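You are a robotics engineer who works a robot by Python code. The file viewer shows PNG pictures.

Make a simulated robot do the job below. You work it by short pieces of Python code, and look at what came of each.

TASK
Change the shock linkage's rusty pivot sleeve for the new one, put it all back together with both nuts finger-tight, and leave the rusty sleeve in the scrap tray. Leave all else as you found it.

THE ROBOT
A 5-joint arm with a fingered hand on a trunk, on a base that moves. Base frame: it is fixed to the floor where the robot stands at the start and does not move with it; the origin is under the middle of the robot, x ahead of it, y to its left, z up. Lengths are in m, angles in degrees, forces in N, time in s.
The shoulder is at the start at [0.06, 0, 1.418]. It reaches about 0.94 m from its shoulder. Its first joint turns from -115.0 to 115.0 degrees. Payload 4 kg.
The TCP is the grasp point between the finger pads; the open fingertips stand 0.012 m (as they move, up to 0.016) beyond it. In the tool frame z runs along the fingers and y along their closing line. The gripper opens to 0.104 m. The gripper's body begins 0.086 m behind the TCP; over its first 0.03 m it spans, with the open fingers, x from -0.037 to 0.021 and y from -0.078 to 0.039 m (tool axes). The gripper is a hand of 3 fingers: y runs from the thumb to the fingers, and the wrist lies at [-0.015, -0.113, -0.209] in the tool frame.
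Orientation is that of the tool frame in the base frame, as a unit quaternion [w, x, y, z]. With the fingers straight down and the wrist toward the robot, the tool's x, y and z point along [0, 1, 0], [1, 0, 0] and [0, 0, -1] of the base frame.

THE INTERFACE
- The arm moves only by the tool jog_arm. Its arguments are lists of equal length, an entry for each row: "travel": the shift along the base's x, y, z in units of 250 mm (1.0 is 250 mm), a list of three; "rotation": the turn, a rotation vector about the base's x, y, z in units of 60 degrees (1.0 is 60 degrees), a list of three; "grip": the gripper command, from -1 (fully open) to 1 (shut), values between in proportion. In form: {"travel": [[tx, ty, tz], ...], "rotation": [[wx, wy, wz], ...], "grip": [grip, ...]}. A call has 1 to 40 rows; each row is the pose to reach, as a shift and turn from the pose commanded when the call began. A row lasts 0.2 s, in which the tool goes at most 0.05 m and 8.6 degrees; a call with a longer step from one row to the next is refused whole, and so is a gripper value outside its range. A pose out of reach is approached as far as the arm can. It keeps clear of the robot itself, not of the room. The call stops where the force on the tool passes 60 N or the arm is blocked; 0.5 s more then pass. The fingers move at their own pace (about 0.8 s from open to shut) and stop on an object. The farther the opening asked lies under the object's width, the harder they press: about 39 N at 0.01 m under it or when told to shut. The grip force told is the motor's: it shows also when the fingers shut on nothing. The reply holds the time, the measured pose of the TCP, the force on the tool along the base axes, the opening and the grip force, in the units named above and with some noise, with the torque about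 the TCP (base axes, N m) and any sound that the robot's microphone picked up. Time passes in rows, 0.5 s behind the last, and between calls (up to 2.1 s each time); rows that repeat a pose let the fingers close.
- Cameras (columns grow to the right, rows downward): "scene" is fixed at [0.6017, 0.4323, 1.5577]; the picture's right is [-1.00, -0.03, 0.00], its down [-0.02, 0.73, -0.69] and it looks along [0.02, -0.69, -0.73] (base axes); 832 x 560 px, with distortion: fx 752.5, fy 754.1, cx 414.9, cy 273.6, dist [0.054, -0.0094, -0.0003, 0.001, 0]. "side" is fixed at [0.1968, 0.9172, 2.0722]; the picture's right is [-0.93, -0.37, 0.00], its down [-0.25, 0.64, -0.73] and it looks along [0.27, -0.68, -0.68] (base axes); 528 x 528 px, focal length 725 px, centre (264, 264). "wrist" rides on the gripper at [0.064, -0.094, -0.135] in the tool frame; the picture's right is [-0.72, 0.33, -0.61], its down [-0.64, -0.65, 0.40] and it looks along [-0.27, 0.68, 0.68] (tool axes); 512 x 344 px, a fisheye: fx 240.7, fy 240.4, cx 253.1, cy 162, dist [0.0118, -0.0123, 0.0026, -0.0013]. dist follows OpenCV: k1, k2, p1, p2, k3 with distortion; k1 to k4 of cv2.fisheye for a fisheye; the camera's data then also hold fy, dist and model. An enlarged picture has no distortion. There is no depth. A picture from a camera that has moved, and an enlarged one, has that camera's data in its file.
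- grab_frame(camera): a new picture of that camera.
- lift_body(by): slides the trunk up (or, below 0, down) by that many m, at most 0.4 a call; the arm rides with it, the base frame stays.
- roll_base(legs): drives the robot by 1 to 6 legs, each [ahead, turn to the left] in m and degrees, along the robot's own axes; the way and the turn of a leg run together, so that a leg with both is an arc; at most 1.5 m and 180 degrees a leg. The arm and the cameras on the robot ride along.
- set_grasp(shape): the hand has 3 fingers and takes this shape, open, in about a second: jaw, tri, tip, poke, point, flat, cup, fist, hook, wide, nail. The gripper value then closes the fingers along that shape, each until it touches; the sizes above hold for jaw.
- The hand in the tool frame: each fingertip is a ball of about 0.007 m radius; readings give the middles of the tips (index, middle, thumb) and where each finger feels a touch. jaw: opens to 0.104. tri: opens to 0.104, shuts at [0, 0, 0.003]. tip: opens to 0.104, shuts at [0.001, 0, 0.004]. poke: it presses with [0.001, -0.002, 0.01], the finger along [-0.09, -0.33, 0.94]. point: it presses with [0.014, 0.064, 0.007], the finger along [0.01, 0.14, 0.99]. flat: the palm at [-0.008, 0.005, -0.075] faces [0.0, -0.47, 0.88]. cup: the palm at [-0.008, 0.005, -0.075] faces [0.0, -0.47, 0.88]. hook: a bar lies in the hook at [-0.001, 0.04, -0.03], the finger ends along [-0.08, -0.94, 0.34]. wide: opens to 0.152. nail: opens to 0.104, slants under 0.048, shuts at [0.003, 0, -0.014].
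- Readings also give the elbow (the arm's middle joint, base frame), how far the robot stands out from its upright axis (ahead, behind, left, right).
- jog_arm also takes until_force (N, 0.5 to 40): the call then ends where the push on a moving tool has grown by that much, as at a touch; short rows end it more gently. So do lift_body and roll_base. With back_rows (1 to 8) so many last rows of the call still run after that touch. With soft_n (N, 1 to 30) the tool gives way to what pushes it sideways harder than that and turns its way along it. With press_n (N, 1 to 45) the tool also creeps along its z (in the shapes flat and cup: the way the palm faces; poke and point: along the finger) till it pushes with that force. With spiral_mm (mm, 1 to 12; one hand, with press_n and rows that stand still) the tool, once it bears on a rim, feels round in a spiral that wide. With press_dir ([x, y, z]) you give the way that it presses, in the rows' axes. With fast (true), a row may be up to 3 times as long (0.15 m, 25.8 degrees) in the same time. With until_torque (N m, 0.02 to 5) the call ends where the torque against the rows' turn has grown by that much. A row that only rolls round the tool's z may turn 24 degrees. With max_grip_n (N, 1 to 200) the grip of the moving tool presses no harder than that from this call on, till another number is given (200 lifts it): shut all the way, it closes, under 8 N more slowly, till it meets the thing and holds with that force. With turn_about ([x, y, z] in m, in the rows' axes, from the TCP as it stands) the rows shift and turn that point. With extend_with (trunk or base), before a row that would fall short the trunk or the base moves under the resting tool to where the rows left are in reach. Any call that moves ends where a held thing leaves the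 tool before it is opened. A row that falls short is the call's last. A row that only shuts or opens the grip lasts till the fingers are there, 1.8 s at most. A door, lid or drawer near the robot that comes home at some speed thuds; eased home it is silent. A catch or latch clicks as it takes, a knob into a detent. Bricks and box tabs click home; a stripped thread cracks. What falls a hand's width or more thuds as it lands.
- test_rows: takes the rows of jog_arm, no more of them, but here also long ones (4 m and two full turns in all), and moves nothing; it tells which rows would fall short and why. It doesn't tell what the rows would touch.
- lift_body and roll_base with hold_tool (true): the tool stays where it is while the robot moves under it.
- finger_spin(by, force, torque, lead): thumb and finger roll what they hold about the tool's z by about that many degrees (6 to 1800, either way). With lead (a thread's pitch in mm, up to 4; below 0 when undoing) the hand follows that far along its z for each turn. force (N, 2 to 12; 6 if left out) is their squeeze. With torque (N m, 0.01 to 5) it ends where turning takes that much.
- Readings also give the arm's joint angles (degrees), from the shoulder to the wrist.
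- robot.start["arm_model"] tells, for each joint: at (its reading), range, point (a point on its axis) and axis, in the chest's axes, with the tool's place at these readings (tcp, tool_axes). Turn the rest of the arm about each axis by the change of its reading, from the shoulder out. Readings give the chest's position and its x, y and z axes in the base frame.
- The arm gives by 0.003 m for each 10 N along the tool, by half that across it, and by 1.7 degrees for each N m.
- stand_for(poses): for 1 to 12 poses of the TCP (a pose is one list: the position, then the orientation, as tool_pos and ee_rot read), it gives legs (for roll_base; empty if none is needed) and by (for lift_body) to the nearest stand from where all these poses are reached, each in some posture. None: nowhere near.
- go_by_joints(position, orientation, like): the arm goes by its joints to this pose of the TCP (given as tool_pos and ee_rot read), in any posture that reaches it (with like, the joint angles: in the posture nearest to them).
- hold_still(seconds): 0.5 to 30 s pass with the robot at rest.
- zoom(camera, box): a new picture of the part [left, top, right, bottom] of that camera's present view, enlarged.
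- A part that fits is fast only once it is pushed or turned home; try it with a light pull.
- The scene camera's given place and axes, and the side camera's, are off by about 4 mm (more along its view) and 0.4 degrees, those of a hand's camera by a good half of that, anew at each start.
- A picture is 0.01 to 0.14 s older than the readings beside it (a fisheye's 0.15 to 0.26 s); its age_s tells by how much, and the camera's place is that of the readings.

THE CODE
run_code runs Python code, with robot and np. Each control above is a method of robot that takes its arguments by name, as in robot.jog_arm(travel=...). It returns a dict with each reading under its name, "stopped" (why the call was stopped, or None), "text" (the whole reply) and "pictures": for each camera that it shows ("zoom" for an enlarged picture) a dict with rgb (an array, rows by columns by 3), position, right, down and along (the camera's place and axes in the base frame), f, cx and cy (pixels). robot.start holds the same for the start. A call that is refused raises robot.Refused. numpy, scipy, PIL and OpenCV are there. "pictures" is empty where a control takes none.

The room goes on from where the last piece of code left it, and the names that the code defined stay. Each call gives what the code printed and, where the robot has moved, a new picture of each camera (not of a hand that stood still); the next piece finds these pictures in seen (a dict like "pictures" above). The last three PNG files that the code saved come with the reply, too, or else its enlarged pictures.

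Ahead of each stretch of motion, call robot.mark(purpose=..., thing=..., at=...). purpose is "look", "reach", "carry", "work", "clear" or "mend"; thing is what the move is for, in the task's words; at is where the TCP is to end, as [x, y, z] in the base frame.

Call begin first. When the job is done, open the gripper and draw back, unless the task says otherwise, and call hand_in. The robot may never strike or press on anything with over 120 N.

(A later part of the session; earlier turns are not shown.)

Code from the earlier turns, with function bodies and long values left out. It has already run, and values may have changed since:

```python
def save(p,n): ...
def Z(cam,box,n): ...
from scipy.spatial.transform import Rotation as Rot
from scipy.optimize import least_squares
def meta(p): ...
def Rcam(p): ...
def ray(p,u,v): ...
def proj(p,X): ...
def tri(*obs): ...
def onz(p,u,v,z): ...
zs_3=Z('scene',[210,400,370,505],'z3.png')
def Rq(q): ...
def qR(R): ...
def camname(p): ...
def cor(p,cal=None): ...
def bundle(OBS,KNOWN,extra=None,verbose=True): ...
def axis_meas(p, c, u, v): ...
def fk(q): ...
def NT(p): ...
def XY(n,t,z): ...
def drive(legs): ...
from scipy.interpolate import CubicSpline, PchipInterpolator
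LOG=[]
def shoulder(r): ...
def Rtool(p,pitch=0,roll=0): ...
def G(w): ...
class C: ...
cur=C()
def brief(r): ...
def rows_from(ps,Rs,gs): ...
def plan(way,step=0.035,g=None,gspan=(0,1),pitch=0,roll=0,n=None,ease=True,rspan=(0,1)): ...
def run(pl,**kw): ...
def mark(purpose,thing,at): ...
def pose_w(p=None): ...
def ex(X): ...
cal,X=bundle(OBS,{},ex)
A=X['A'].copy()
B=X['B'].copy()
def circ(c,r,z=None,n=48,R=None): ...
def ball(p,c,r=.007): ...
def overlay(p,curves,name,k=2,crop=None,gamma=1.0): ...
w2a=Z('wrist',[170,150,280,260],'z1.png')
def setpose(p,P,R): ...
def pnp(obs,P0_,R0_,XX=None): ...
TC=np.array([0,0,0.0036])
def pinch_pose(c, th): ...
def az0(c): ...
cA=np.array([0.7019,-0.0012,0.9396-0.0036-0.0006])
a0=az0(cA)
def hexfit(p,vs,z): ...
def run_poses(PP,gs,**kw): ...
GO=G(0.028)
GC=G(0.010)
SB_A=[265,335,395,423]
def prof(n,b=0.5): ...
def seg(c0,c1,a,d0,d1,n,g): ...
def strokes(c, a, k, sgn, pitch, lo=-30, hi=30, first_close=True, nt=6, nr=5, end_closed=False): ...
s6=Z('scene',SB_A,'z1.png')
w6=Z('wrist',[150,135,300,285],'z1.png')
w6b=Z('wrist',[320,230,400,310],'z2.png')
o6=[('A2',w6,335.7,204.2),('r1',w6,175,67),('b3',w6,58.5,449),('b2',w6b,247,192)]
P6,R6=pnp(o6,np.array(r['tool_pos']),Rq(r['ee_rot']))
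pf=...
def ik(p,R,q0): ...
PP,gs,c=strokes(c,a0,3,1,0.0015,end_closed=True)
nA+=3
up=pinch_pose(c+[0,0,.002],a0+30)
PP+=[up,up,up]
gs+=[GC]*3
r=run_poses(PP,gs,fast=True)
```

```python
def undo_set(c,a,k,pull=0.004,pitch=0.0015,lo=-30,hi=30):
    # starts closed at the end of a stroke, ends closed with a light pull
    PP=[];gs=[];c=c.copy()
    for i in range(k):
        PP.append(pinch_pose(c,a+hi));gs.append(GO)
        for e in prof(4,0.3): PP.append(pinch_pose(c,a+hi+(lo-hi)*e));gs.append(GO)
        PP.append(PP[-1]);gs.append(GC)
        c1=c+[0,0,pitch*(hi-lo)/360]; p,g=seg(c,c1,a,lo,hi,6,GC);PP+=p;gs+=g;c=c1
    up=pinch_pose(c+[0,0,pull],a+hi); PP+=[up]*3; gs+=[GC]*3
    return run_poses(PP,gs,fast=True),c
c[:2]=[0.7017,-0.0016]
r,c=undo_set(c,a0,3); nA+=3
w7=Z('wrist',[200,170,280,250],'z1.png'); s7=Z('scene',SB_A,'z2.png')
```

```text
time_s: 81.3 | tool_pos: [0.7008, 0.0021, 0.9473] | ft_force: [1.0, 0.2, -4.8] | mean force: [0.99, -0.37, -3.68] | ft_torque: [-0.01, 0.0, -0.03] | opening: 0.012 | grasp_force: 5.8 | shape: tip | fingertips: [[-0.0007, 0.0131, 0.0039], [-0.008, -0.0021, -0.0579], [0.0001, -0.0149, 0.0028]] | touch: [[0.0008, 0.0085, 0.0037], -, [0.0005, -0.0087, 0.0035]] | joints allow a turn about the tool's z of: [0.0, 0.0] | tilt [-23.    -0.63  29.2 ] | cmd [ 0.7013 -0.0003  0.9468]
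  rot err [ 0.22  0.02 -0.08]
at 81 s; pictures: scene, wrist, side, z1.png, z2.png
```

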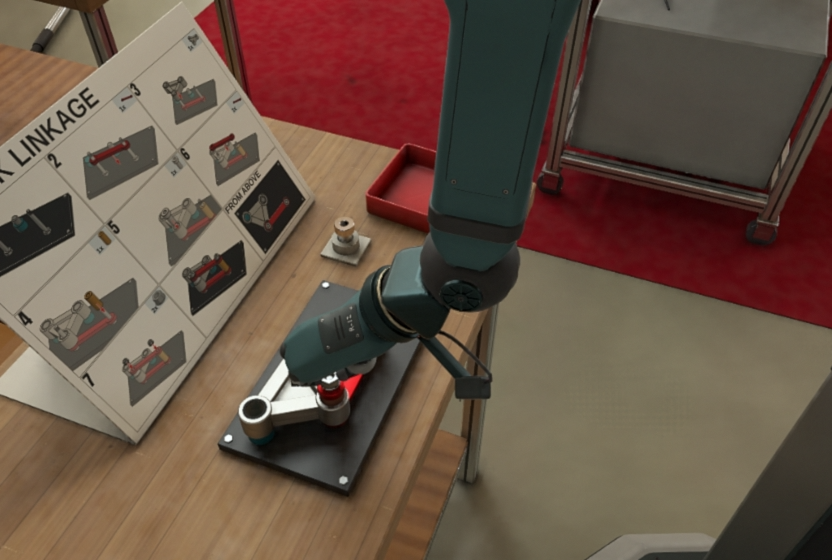

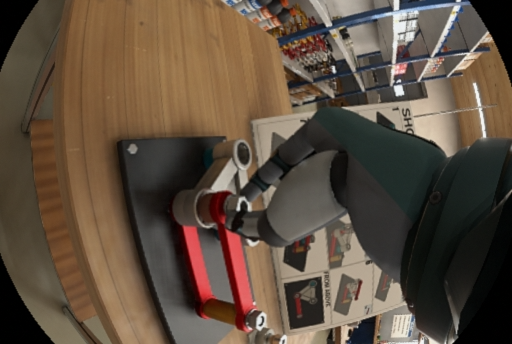

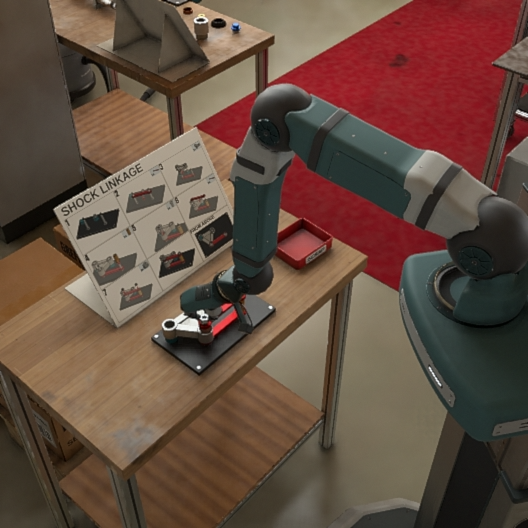

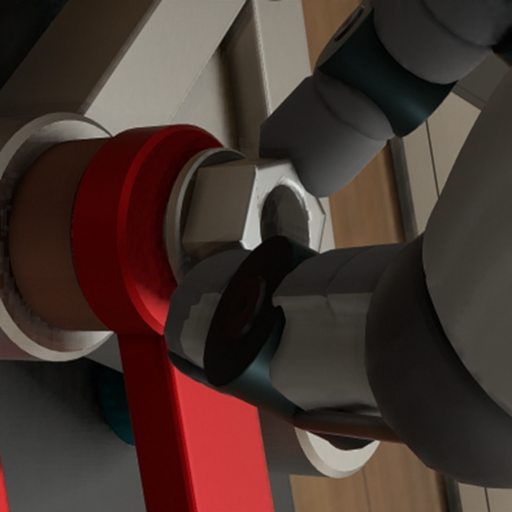

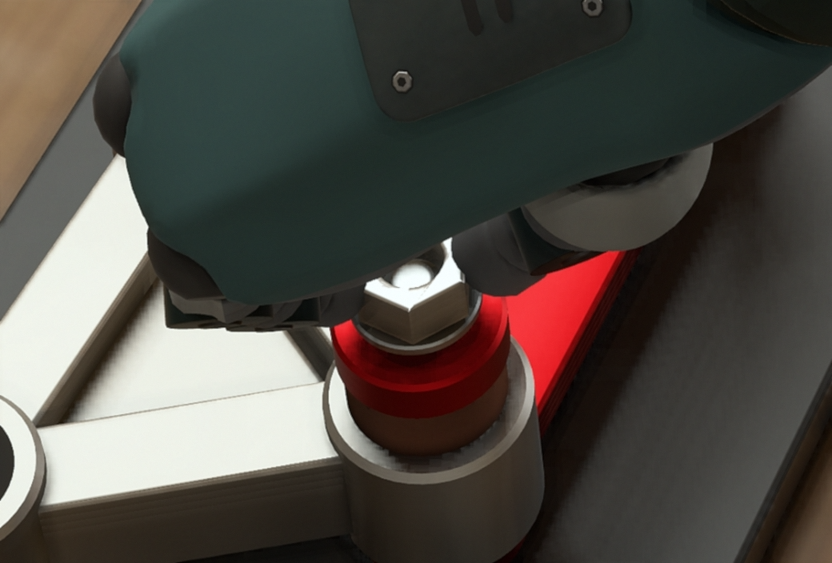

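```python
c[2]-=0.0005
for i in range(3):
    r,c=undo_set(c,a0,3,pitch=0.00135); nA+=3
    if r['stopped'] or r['mean force'][2]>-1.5: break
print(nA,c)
w7=Z('wrist',[200,170,280,250],'z1.png'); s7=Z('scene',SB_A,'z2.png')
```

```text
time_s: 91.8 | tool_pos: [0.6998, 0.0002, 0.9468] | ft_force: [0.6, -0.8, -4.2] | mean force: [0.36, -0.48, -4.87] | ft_torque: [-0.01, 0.01, -0.07] | opening: 0.0145 | grasp_force: 7.7 | shape: tip | fingertips: [[0.0016, 0.0133, 0.0046], [-0.0097, -0.0016, -0.059], [0.0003, -0.0136, 0.0025]] | touch: [[0.0018, 0.0093, 0.0033], -, [-0.0001, -0.0081, 0.0044]] | joints allow a turn about the tool's z of: [0.0, 0.0] | tilt [-23.29  -0.97  29.41] | cmd [ 0.7013 -0.0003  0.947 ]
  rot err [ 0.04 -0.41 -0.  ]
time_s: 103.3 | tool_pos: [0.6999, 0.0016, 0.9487] | ft_force: [-0.7, -0.8, -3.3] | mean force: [0.22, -0.73, -2.71] | ft_torque: [0.02, -0.02, -0.04] | opening: 0.0147 | grasp_force: 7.6 | shape: tip | fingertips: [[-0.0004, 0.0123, 0.0042], [-0.0077, -0.0024, -0.0583], [0.0012, -0.015, 0.003]] | touch: [[0.0011, 0.0088, 0.003], -, [-0.0011, -0.0093, 0.0027]] | joints allow a turn about the tool's z of: [0.0, 0.0] | tilt [-23.37  -0.91  29.35] | cmd [ 0.7013 -0.0003  0.9477]
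  rot err [-0.07 -0.33  0.07]
time_s: 114.4 | tool_pos: [0.7002, 0.003, 0.9476] | ft_force: [-1.7, -1.5, -5.6] | mean force: [-0.45, -1.87, -4.71] | ft_torque: [-0.02, -0.01, -0.03] | opening: 0.0165 | grasp_force: 7.9 | shape: tip | fingertips: [[0.0012, 0.0137, 0.0024], [-0.0082, -0.0025, -0.0589], [0.0015, -0.0154, 0.0019]] | touch: [[0.0014, 0.0072, 0.0025], -, [-0.0004, -0.0097, 0.0033]] | joints allow a turn about the tool's z of: [0.0, 0.0] | tilt [-23.37  -0.94  29.2 ] | cmd [ 0.7013 -0.0003  0.9484]
  rot err [-0.07 -0.33  0.07]
23 [ 0.7017 -0.0016  0.941 ]
at 114 s; pictures: scene, wrist, side, z1.png, z2.png
```

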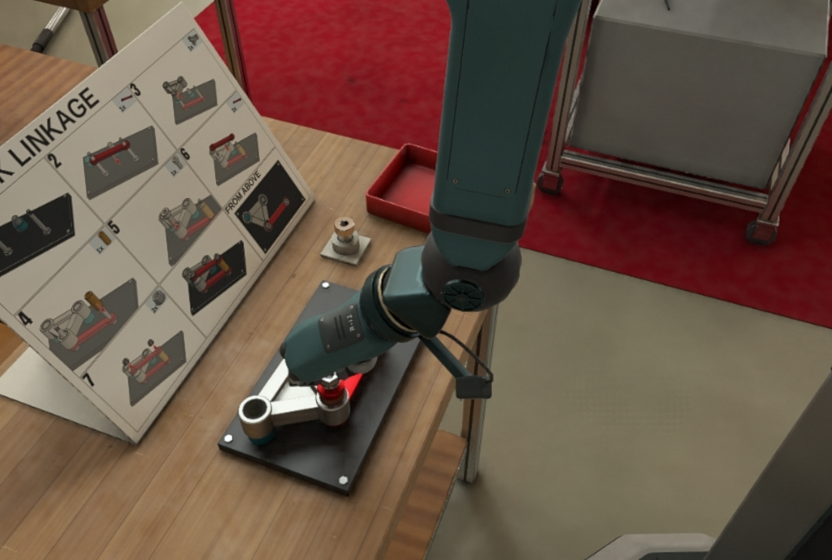

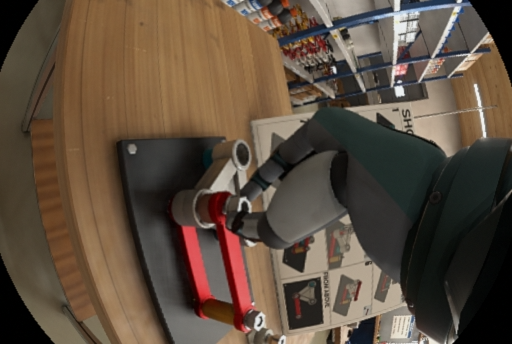

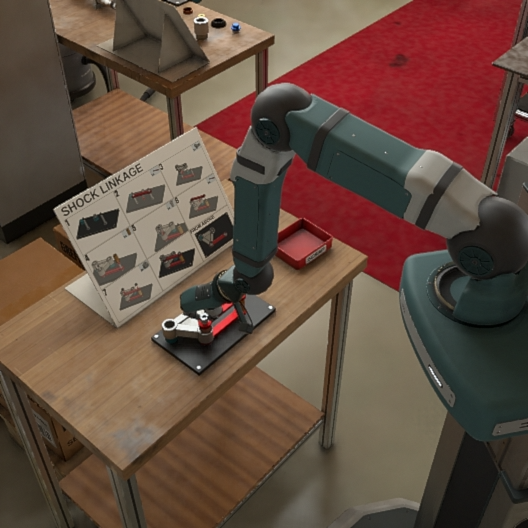

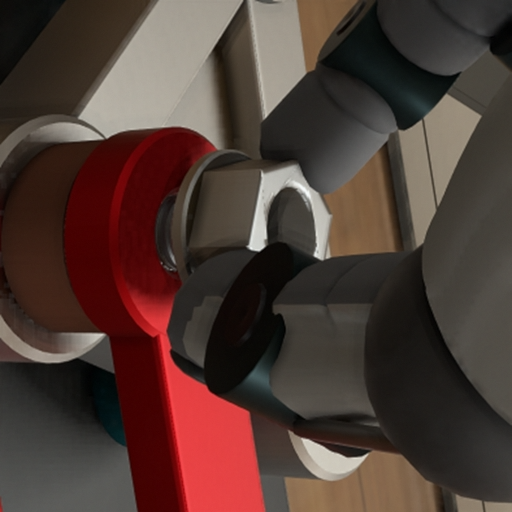

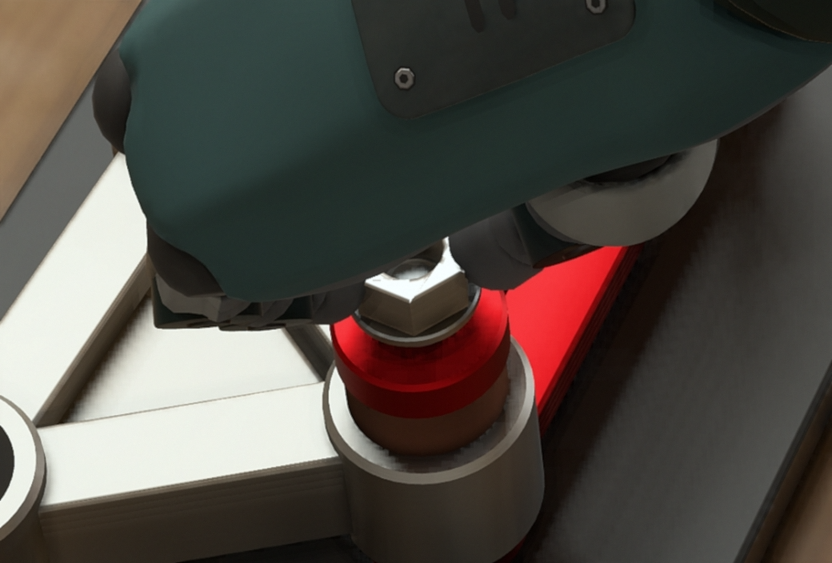

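```python
print(proj(cor(s7),A)-proj(cor(s7),A+[0,0,.001]))
for i in range(2):
    r,c=undo_set(c,a0,3,pitch=0.00125); nA+=3
    if r['stopped'] or r['mean force'][2]>-1.5: break
print(nA,c)
w7=Z('wrist',[200,170,280,250],'z1.png'); s7=Z('scene',SB_A,'z2.png')
```

```text
[0.5364 3.78  ]
time_s: 125.6 | tool_pos: [0.701, 0.0038, 0.9491] | ft_force: [-0.4, 0.0, -0.4] | mean force: [-0.11, 0.38, 0.06] | ft_torque: [0.0, 0.0, 0.0] | opening: 0.0126 | grasp_force: 8.4 | shape: tip | fingertips: [[0.0015, 0.0118, 0.0043], [-0.0081, -0.0035, -0.0593], [0.0006, -0.0153, 0.0028]] | touch: [[0.0009, 0.0081, 0.0039], -, [-0.0002, -0.0084, 0.0023]] | joints allow a turn about the tool's z of: [0.0, 0.0] | tilt [-23.25  -0.73  29.42] | cmd [ 0.7013 -0.0003  0.949 ]
  rot err [-0.04 -0.02  0.34]
26 [ 0.7017 -0.0016  0.9417]
at 126 s; pictures: scene, wrist, side, z1.png, z2.png
```

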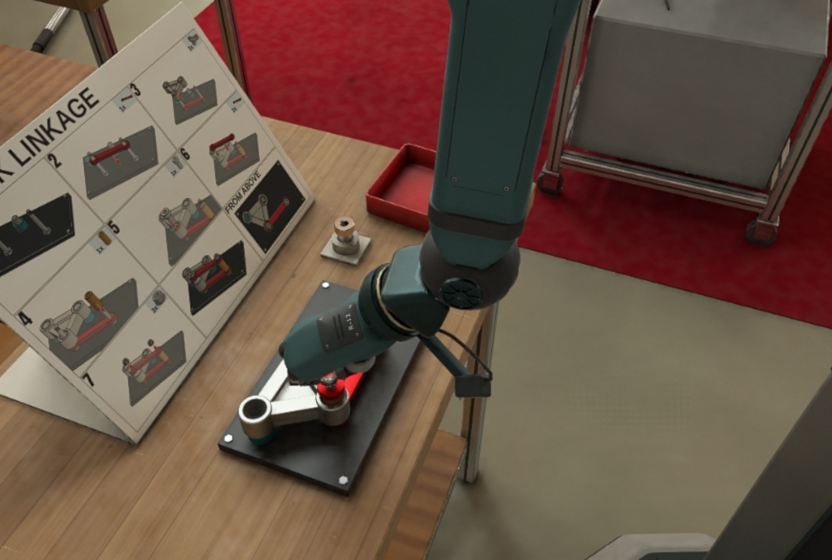

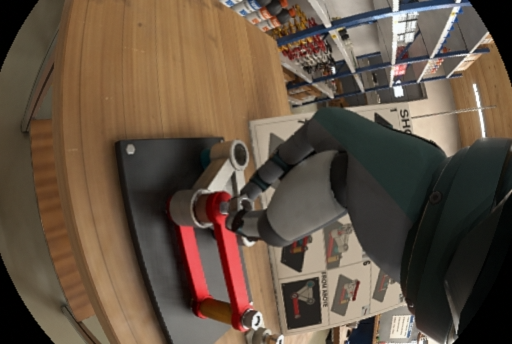

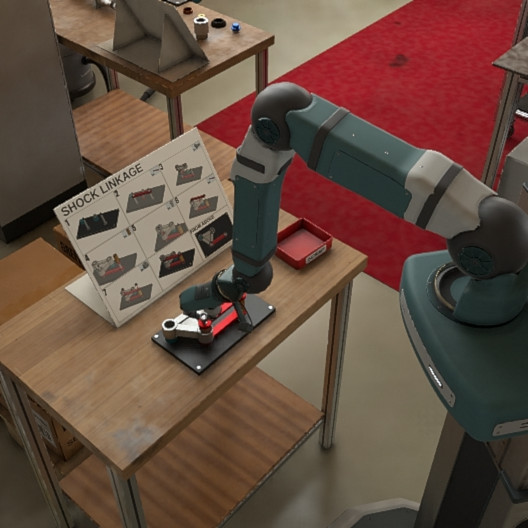

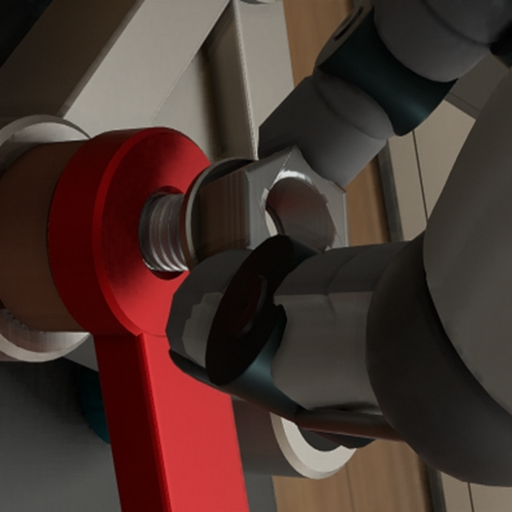

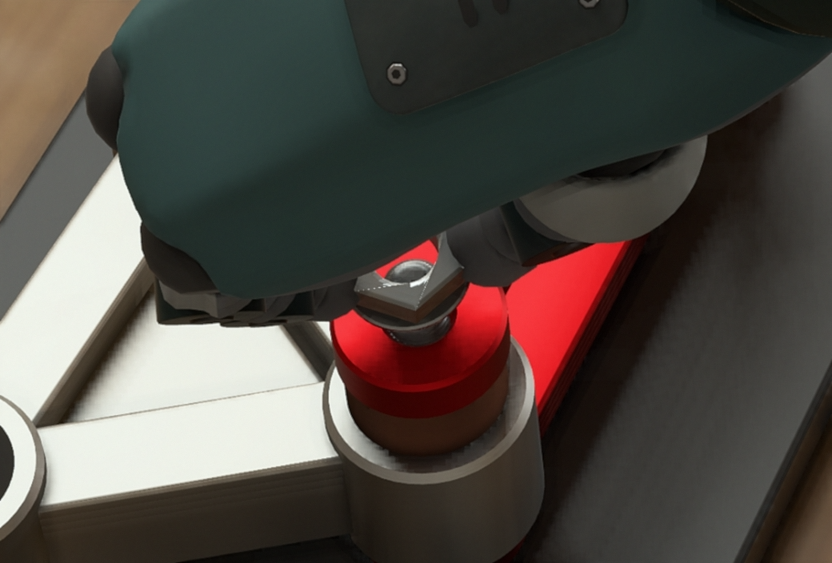

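```python
def cpos(): return cur.p+cur.R@TC
def cda():
    y=cur.R[:,1]; return (np.degrees(np.arctan2(y[1],y[0]))-az0(cpos())+180)%360-180
def path(way,step=0.035,g=None,gspan=(0,1),da=0,dspan=(0,1),n=None,ease=0.8,hold=0):
    W=np.array([cpos()]+[np.array(w,float) for w in way]); L=np.r_[0,np.cumsum(np.linalg.norm(np.diff(W,axis=0),axis=1)+1e-9)]
    f=PchipInterpolator(L/L[-1],W); uu=np.linspace(0,1,600); D=f(uu); s=np.r_[0,np.cumsum(np.linalg.norm(np.diff(D,axis=0),axis=1)+1e-12)]
    if n is None: n=max(2,int(np.ceil(s[-1]/step*(1+ease/2))))
    tau=np.arange(1,n+1)/n; e=(1-ease)*tau+ease*(3*tau**2-2*tau**3)
    cs=f(np.interp(e*s[-1],s,uu)); d0=cda(); g=cur.g if g is None else g
    k=np.clip((tau-dspan[0])/(dspan[1]-dspan[0]),0,1)
    PP=[pinch_pose(cc,az0(cc)+d0+(da-d0)*kk) for cc,kk in zip(cs,k)]
    gs=list(cur.g+(g-cur.g)*np.clip((tau-gspan[0])/(gspan[1]-gspan[0]),0,1))
    return PP+[PP[-1]]*hold,gs+[gs[-1]]*hold
def go(purpose,thing,way,kw={},**k):
    PP,gs=path(way,**k); mark(purpose,thing,PP[-1][0]); return run_poses(PP,gs,**kw)
parkA=XY(0.635,0.34,0.8575); print(parkA)
c0=cpos()
r=go('carry','nut from the rocker pivot',[c0+[0,0,.018],XY(0.65,0.28,0.968),parkA+[0,0,.06],parkA+[0,0,.014]],step=0.022,dspan=(0.15,0.7),hold=1)
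w8=Z('wrist',[205,165,285,245],'z1.png'); s8=Z('scene',[250,470,380,558],'z2.png')
```

```text
[0.7119 0.1098 0.8575]
time_s: 128.6 | tool_pos: [0.7081, 0.1112, 0.8751] | ft_force: [-0.5, -0.6, -0.2] | ft_torque: [-0.01, 0.01, -0.02] | opening: 0.0122 | grasp_force: 8.2 | shape: tip | fingertips: [[0.0015, 0.0118, 0.0043], [-0.0081, -0.0035, -0.0593], [0.0006, -0.0153, 0.0028]] | touch: [[0.0009, 0.008, 0.0043], -, [0.0, -0.009, 0.0028]] | joints allow a turn about the tool's z of: [0.0, 0.0] | tilt [ 0.16 -0.   -0.16] | cmd [0.7119 0.1098 0.8751]
  rot err [ 0.16 -0.   -0.01]
at 129 s; pictures: scene, wrist, side, z1.png, z2.png
```

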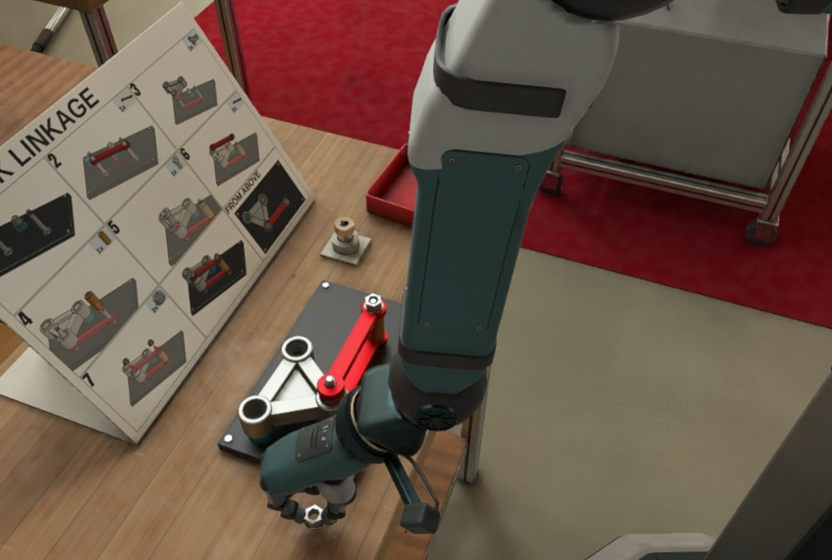

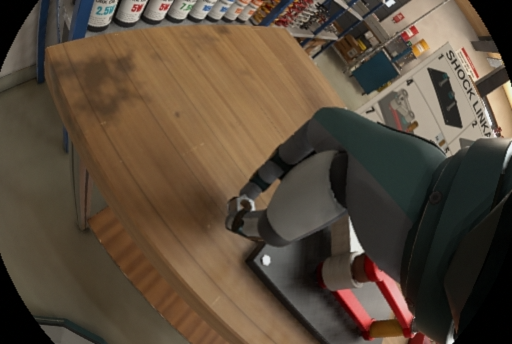

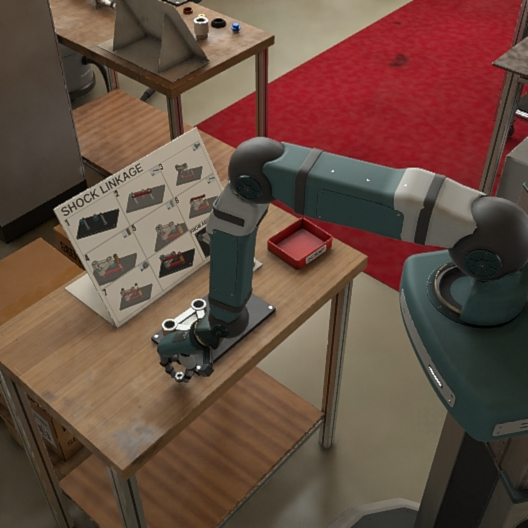

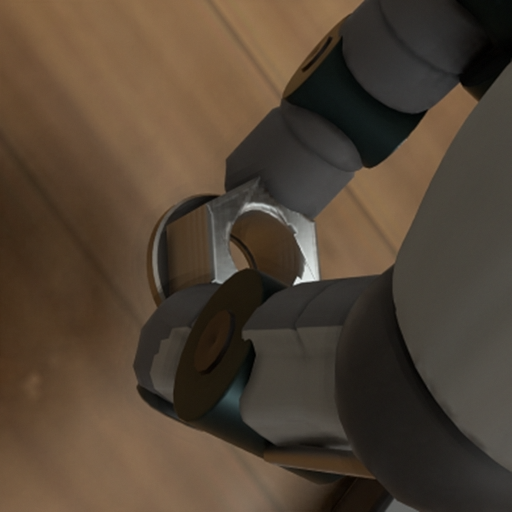

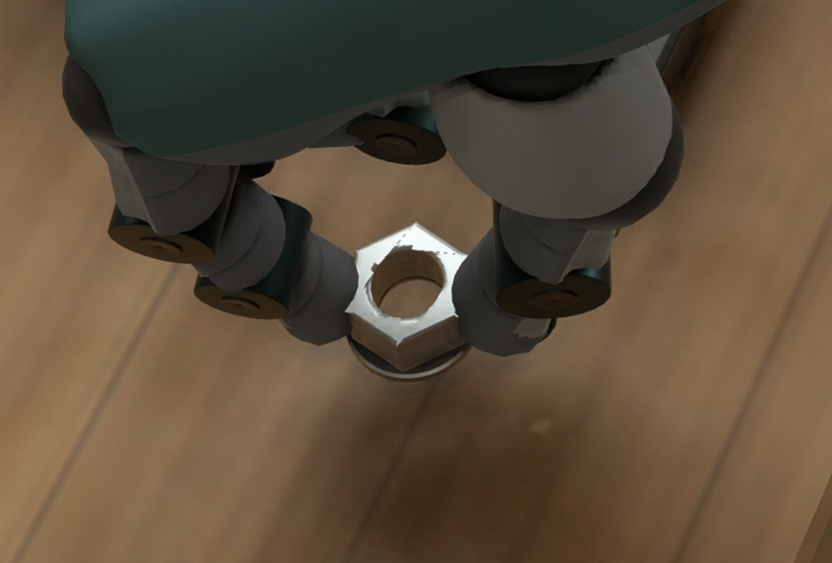

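```python
cmd_before=cur.p.copy()
r=go('carry','nut from the rocker pivot',[parkA-[0,0,.005]],n=8,ease=0,kw=dict(until_force=2))
print(r['text'])
w9=Z('wrist',[205,165,285,245],'z1.png'); s9=Z('scene',[250,470,380,558],'z2.png')
```

```text
STOPPED/soft stopped in row 8: the force on the tool changed by as much as was asked; the commanded pose now lies on the row's line, as far along as the tool got
time_s: 130.7 | tool_pos: [0.7109, 0.111, 0.8631] | ft_force: [-0.5, -0.1, 0.5] | ft_torque: [0.02, 0.01, 0.03] | opening: 0.0122 | grasp_force: 8.2 | shape: tip | fingertips: [[0.0015, 0.0118, 0.0043], [-0.0081, -0.0035, -0.0593], [0.0006, -0.0153, 0.0028]] | touch: [[0.0017, 0.0085, 0.005], -, [0.0005, -0.009, 0.0029]] | joints allow a turn about the tool's z of: [0.0, 0.0] | stopped in row 8: the force on the tool changed by as much as was asked; the commanded pose now lies on the row's line, as far along as the tool got | tilt [ 0.16 -0.16 -0.14] | cmd [0.7109 0.111  0.8631]
  rot err [0. 0. 0.]
time_s: 130.7
tool_pos: [0.7109, 0.111, 0.8631]
ee_rot: [0.0, 0.716, 0.698, 0.002]
ft_force: [-0.5, -0.1, 0.5]
ft_torque: [0.02, 0.01, 0.03]
opening: 0.0122
grasp_force: 8.2
shape: tip
fingertips: [[0.0015, 0.0118, 0.0043], [-0.0081, -0.0035, -0.0593], [0.0006, -0.0153, 0.0028]]
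touch: [[0.0017, 0.0085, 0.005], -, [0.0005, -0.009, 0.0029]]
joint angles: [35.0, 83.1, 0.0, 92.0, 0.0, -32.2, 0.2]
elbow: [0.5276, 0.1017, 1.4223]
joints allow a turn about the tool's z of: [0.0, 0.0]
trunk travel left (down, up): [-0.931, 0.059]
robot x, y, heading: [0.1361, 0.0743, 33.6]
stands out: [0.539, 0.286, 0.326, 0.33]
chest position: [0.1379, 0.0755, 1.4188]
chest axes: [[0.8318, 0.5551, 0.0001], [-0.5551, 0.8318, 0.0], [-0.0001, 0.0, 1.0]]
stopped in row 8: the force on the tool changed by as much as was asked; the commanded pose now lies on the row's line, as far along as the tool got
at 131 s; pictures: scene, wrist, side, z1.png, z2.png
```

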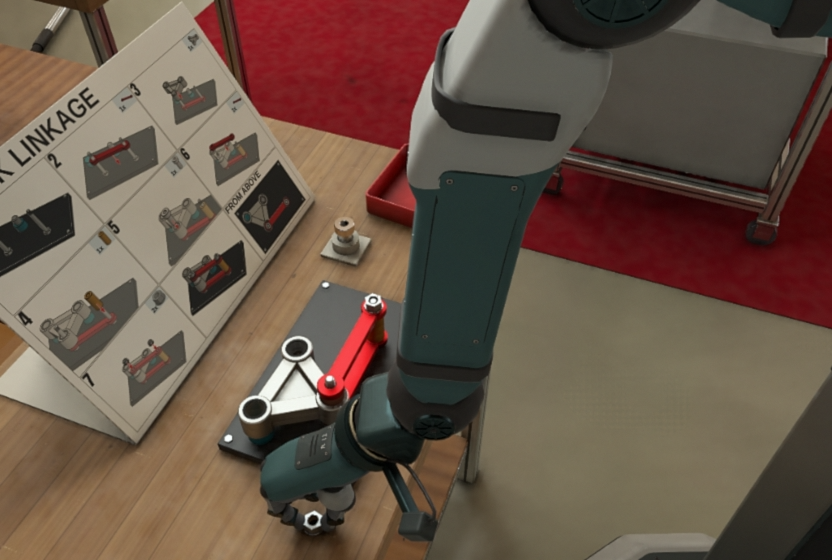

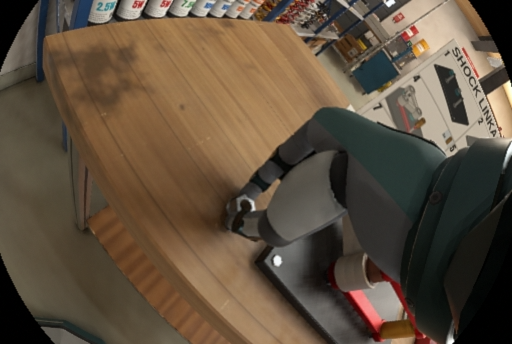

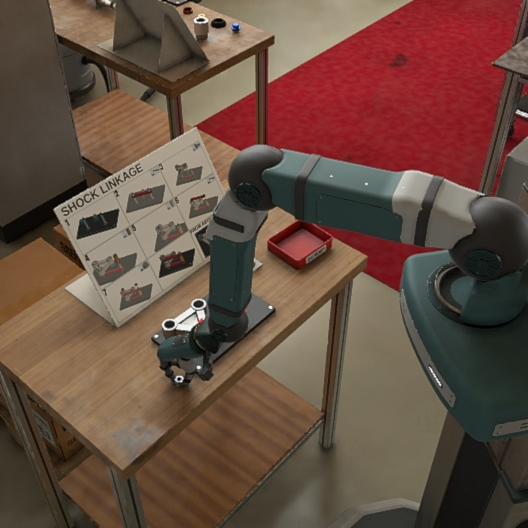

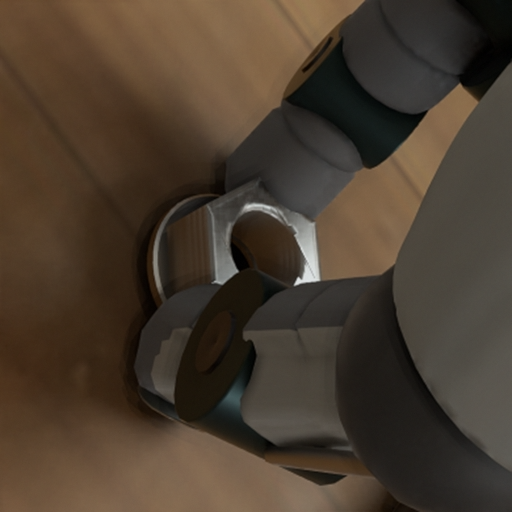

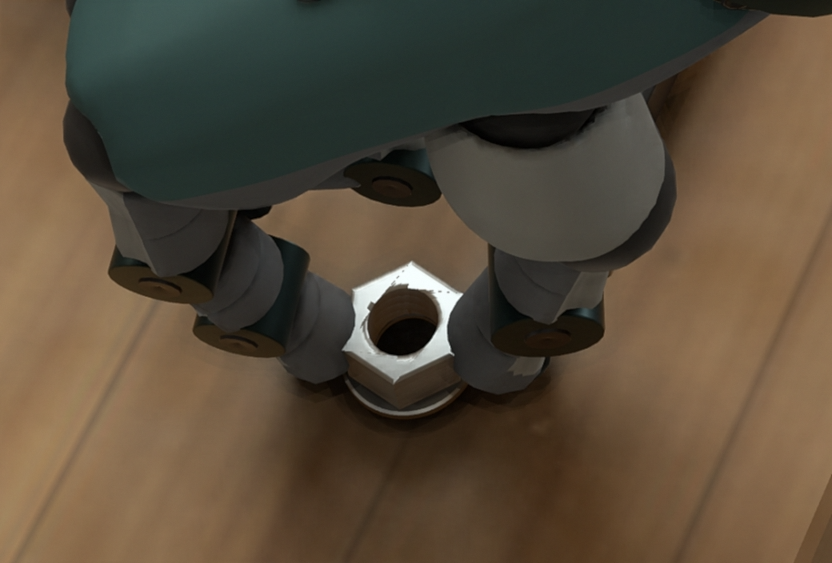

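```python
def run_poses(PP,gs,**kw):
    p0=cur.p.copy()
    r=robot.jog_arm(**rows_from([p for p,R in PP],[R for p,R in PP],gs),**kw)
    cur.g=float(gs[-1]); m=np.array(r['tool_pos'])
    if r['stopped'] and "row's line" in r['stopped']:
        import re
        k=int(re.search(r'row (\d+)',r['stopped']).group(1))-1; cur.g=float(gs[k])
        d=PP[k][0]-(PP[k-1][0] if k else p0)
        if np.linalg.norm(d)>1e-6:
            d/=np.linalg.norm(d); cur.p=PP[k][0]+d*((m-PP[k][0])@d)
        else: cur.p=PP[k][0].copy()
        cur.R=PP[k][1]
    elif r['stopped'] or 'press_n' in kw or 'soft_n' in kw:
        cur.p=m;cur.R=Rq(r['ee_rot'])
    else: cur.p=np.array(PP[-1][0]);cur.R=PP[-1][1]
    brief(r); return r
cur.p,cur.R=pinch_pose(np.array([0.7119,0.1098,0.8628-0.0036]),az0(parkA))
parkA_cmd=cpos().copy()
cB=np.array([0.6656,-0.1056,0.9356]); aB=az0(cB); print(aB)
mark('clear','nut from the rocker pivot',cur.p+[0,0,.03])
r=run_poses([(cur.p,cur.R)],[GO])
c0=cpos()
r=go('reach','nut on the spacer stud',[c0+[0,0,.035],XY(0.64,0.30,0.962),XY(0.655,0.21,0.985),cB+[0.003,0.012,.04],cB+[0,0,.02]],step=0.03,da=-24,dspan=(0.35,0.95),hold=2)
SB_B=[310,260,440,348]
w10=Z('wrist',[190,160,290,260],'z1.png'); s10=Z('scene',SB_B,'z2.png'); s10b=Z('scene',[250,470,380,558],'z3.png')
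```

```text
-25.77792421687685
time_s: 132.0 | tool_pos: [0.7108, 0.111, 0.8631] | ft_force: [0.3, -0.1, 1.8] | mean force: [-0.33, 0.01, 1.23] | ft_torque: [0.02, 0.03, 0.02] | opening: 0.0317 | grasp_force: 5.4 | shape: tip | fingertips: [[-0.0004, 0.0236, 0.0041], [-0.0072, -0.0039, -0.0494], [0.0003, -0.0236, 0.0032]] | touch: [[0.0032, 0.0263, 0.0125], -, [0.0037, -0.0259, 0.0129]] | joints allow a turn about the tool's z of: [0.0, 0.0] | tilt [ 0.16 -0.16 -0.14] | cmd [0.7119 0.1098 0.8628]
time_s: 132.8 | tool_pos: [0.7111, 0.1111, 0.8634] | ft_force: [0.0, -0.5, 0.2] | ft_torque: [-0.01, 0.02, 0.02] | opening: 0.0269 | grasp_force: 0.0 | shape: tip | fingertips: [[0.0004, 0.0211, 0.0048], [-0.0094, -0.0037, -0.0467], [-0.0005, -0.0225, 0.0024]] | joints allow a turn about the tool's z of: [0.0, 0.0] | stopped in row 2: the held thing left the tool; the commanded pose is now the measured one | tilt [ 0.16 -0.16 -0.15] | cmd [0.7111 0.1111 0.8634]
at 133 s; pictures: scene, wrist, side, z1.png, z2.png, z3.png
```

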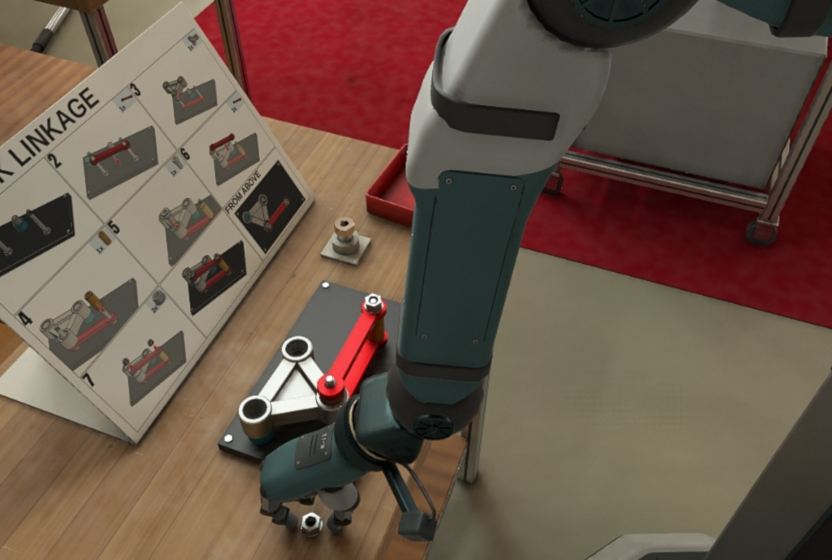

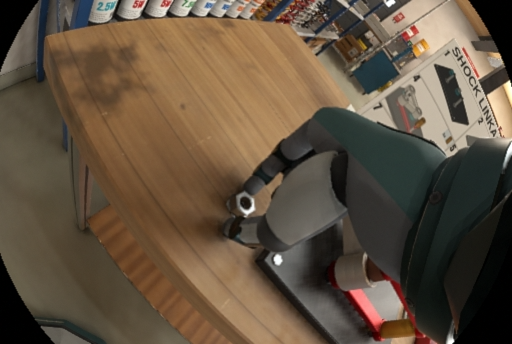

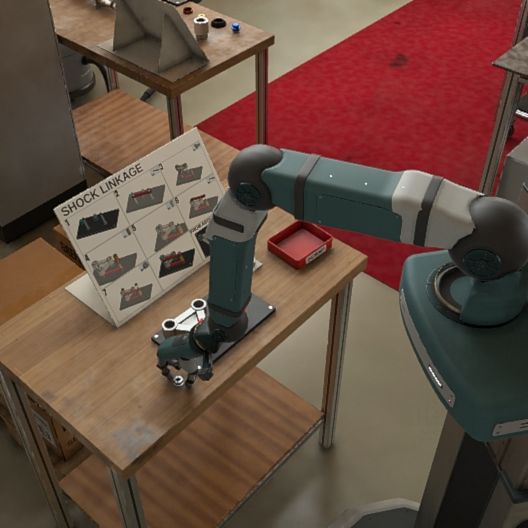

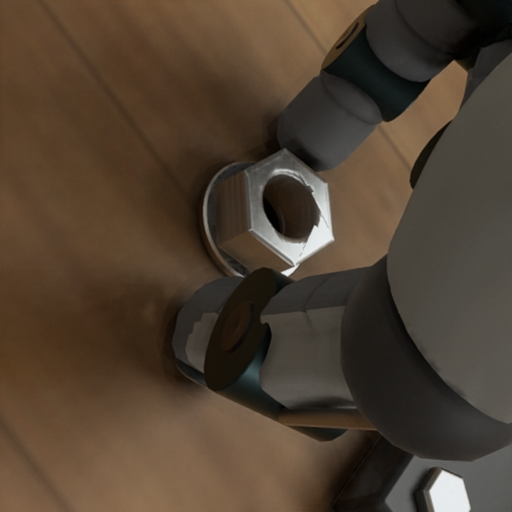

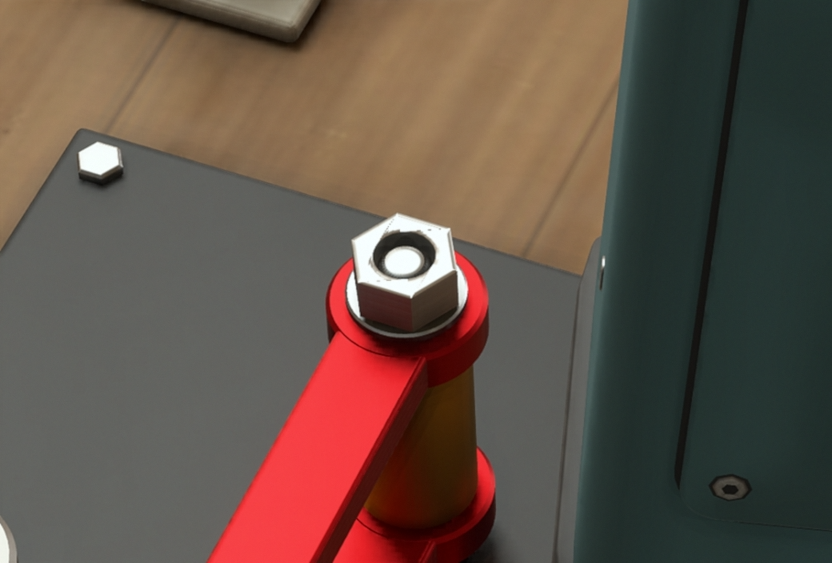

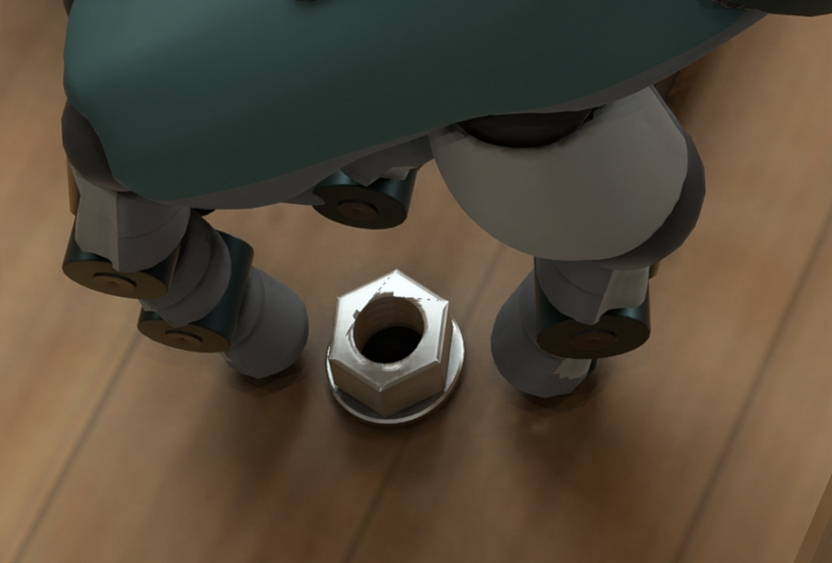

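```python
print(hexfit(s10b,[(397,268),(449,299),(441,359),(381,391),(329,358),(337,298)],0.8615))
nutA_park=hexfit(s10b,[(397,268),(449,299),(441,359),(381,391),(329,358),(337,298)],0.8615)
cur.R=pinch_pose(cpos(),az0(cpos()))[1]
cB=np.array([0.665,-0.105,0.9356]); aB=az0(cB)
c0=cpos()
r=go('reach','nut on the spacer stud',[c0+[0,0,.035],XY(0.64,0.30,0.962),XY(0.655,0.21,0.985),cB+[0.003,0.012,.04],cB+[0,0,.02]],step=0.03,da=-24,dspan=(0.35,0.95),hold=2)
w10=Z('wrist',[190,160,290,260],'z1.png'); s10=Z('scene',SB_B,'z2.png'); w10b=Z('wrist',[80,100,260,300],'z3.png')
```

```text
(array([0.7135, 0.109 , 0.8615]), np.float64(-29.252587256776795))
time_s: 136.4 | tool_pos: [0.6615, -0.1027, 0.96] | ft_force: [0.5, 0.5, 0.1] | mean force: [0.02, -0.33, -0.06] | ft_torque: [-0.01, -0.01, 0.0] | opening: 0.027 | grasp_force: 0.0 | shape: tip | fingertips: [[0.0004, 0.0211, 0.0048], [-0.0094, -0.0037, -0.0467], [-0.0005, -0.0225, 0.0024]] | joints allow a turn about the tool's z of: [0.0, 0.0] | tilt [ 14.44 -11.2  -23.94] | cmd [ 0.6642 -0.1057  0.959 ]
at 136 s; pictures: scene, wrist, side, z1.png, z2.png, z3.png
```

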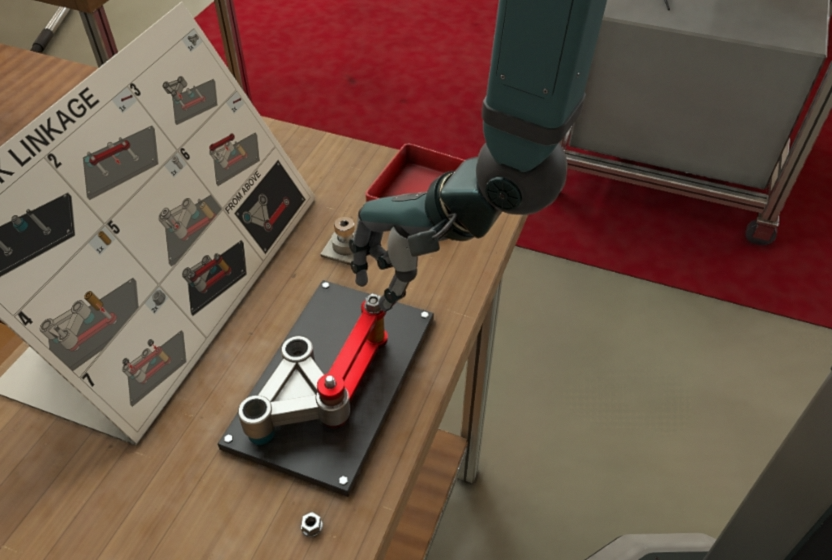

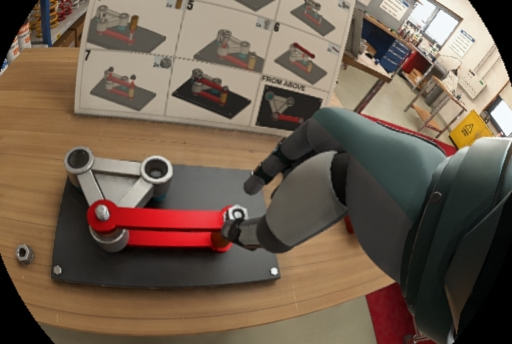

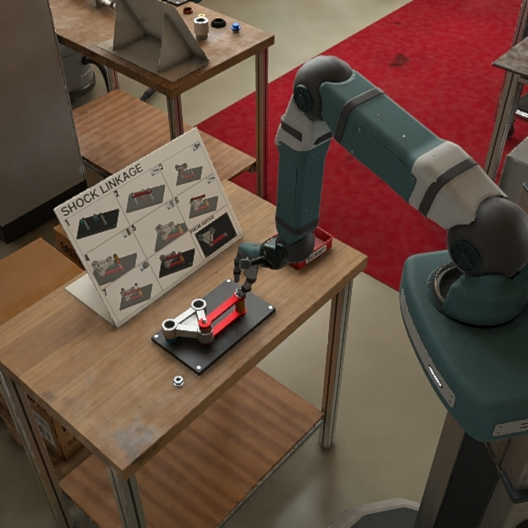

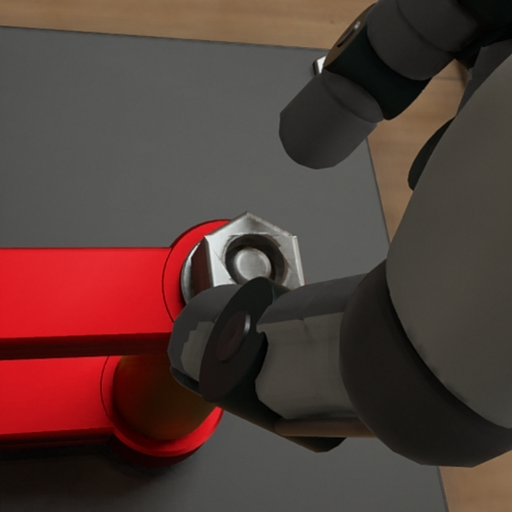

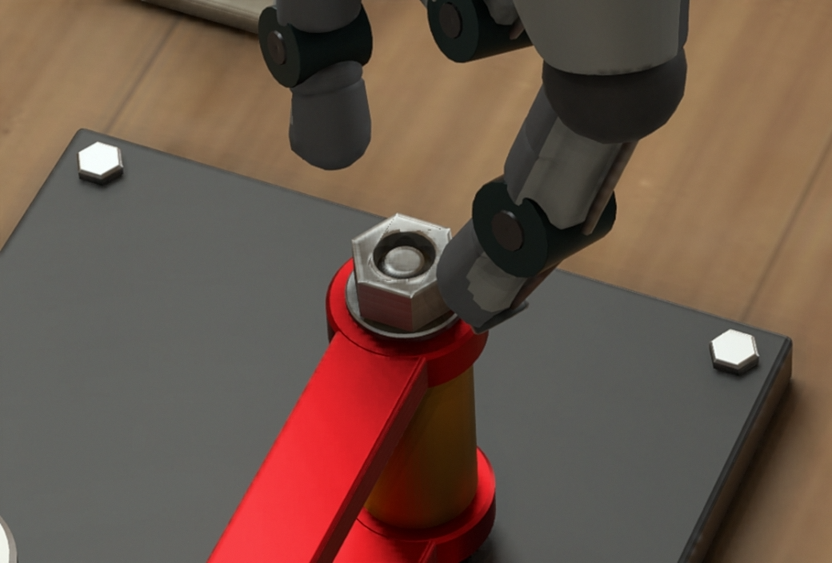

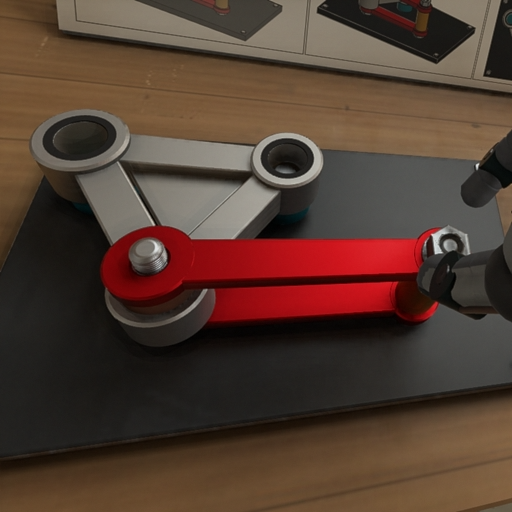

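```python
from scipy.ndimage import map_coordinates, gaussian_filter
def hexpts(c,R_,a0_,n=8):
    a=np.radians(a0_)+np.arange(7)*np.pi/3; V=np.c_[np.cos(a),np.sin(a),0*a]*R_+c
    return np.vstack([V[i]+(V[i+1]-V[i])*t for i in range(6) for t in np.linspace(.1,.9,n)]), np.vstack([(V[i+1]-V[i]) for i in range(6) for t in range(n)])
def circpts(c,r_,n=60,R=None):
    a=np.arange(n)*2*np.pi/n; D=np.c_[np.cos(a),np.sin(a),0*a]; T=np.c_[-np.sin(a),np.cos(a),0*a]
    if R is not None: D=D@R.T;T=T@R.T
    return c+r_*D,T
def edgefit(q,img,c,PT,pol,rng=30,clip=0.12):
    P,T=PT; uv=proj(q,P); t=proj(q,P+T/np.linalg.norm(T,axis=1)[:,None]*1e-4)-uv; t/=np.linalg.norm(t,axis=1)[:,None]
    nrm=np.c_[t[:,1],-t[:,0]]; uc=proj(q,c); nrm*=np.sign(((uv-uc)*nrm).sum(1))[:,None]
    g=gaussian_filter(np.log(img.astype(float).mean(2)+25),1.3); gy,gx=np.gradient(g)
    def sc(D):
        U=uv[None]+D[:,None]; co=[U[...,1].ravel(),U[...,0].ravel()]
        v=(map_coordinates(gx,co,order=1).reshape(len(D),-1)*nrm[:,0]+map_coordinates(gy,co,order=1).reshape(len(D),-1)*nrm[:,1])
        v=v*pol if pol else np.abs(v)
        return np.tanh(v/clip).mean(1)
    gr=np.arange(-rng,rng+.1,1.); D=np.array(np.meshgrid(gr,gr)).reshape(2,-1).T; d=D[sc(D).argmax()]
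    gr=np.arange(-1.2,1.21,.2); D=d+np.array(np.meshgrid(gr,gr)).reshape(2,-1).T; s=sc(D)
    return uc+D[s.argmax()],s.max()
V=np.array([onz(cor(zs_3),*v,0.8627) for v in [(690,404),(713,414),(716,437),(696,450),(673,440),(670,416)]]); cc=V.mean(0)
print(np.linalg.norm(V-cc,axis=1),np.degrees(np.arctan2((V-cc)[:,1],(V-cc)[:,0])))
print([np.linalg.norm(onz(cor(w2a),*v,0.9055)-X['r2']) for v in [(357,250),(425,262),(385,216),(396,302)]])
def model(n):
    if n[0]=='b': return hexpts(X[n],0.0047,-19.4),-1
    return circpts(X[n],0.0121),1
def grab(cam,uv,half):
    W,H={'wrist':(512,344),'scene':(832,560),'side':(528,528)}[cam]
    box=[int(max(0,uv[0]-half)),int(max(0,uv[1]-half)),int(min(W,uv[0]+half)),int(min(H,uv[1]+half))]
    return robot.zoom(camera=cam,box=box)['pictures']['zoom']
def locate(r,names=('b1','b2','b3','b4','r1','r2'),show=None):
    P=np.array(r['tool_pos'])+np.array([0,-.002,0]);R=Rq(r['ee_rot']); w=robot.grab_frame(camera='wrist')['pictures']['wrist']; obs=[];tiles=[]
    for n in names:
        uv=proj(cor(setpose(w,P,R)),X[n])
        if not(12<uv[0]<500 and 10<uv[1]<334): continue
        z=grab('wrist',uv,40); q=cor(setpose(z,P,R)); PT,pol=model(n)
        u,s=edgefit(q,z['rgb'],X[n],PT,pol,rng=int(z['f']*0.028))
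        if s>0.33: obs.append((n,z,*u))
        print(n,round(s,2),end='; ')
    P,R=pnp(obs,P,R)
    return P,R,obs
Pv,Rv,ob=locate(r); print('pinch centre',Pv+Rv@TC,'B',B, proj(cor(setpose(w10,Pv,Rv)),B))
tp=Pv+np.array(r['fingertips'])@Rv.T
overlay(s10,[ball(s10,tp[0]),ball(s10,tp[2]),circ(B,.0095)],'z2.png',crop=(230,50,650,380),gamma=.6)
```

```text
[0.0049 0.0046 0.005  0.0049 0.0046 0.0051] [ -77.6137 -141.9335  156.665   102.2753   39.0418  -24.5084]
[np.float64(0.011616875079154739), np.float64(0.012461356108833142), np.float64(0.012424871226845295), np.float64(0.011728936031851347)]
b1 0.25; b2 0.94; b3 0.94; b4 0.21; r1 0.82; r2 0.84; pnp [ 0.6649 -0.1048  0.9585] [ 14.73 -10.87 -23.97] res [ 0.1 -0.4 -1.5  0.3  0.8 -0.2 -0.3  0.4]
pinch centre [ 0.6657 -0.1041  0.9551] B [ 0.6658 -0.1074  0.9388] [255.4682 265.2336]
at 136 s; pictures: z2.png
```

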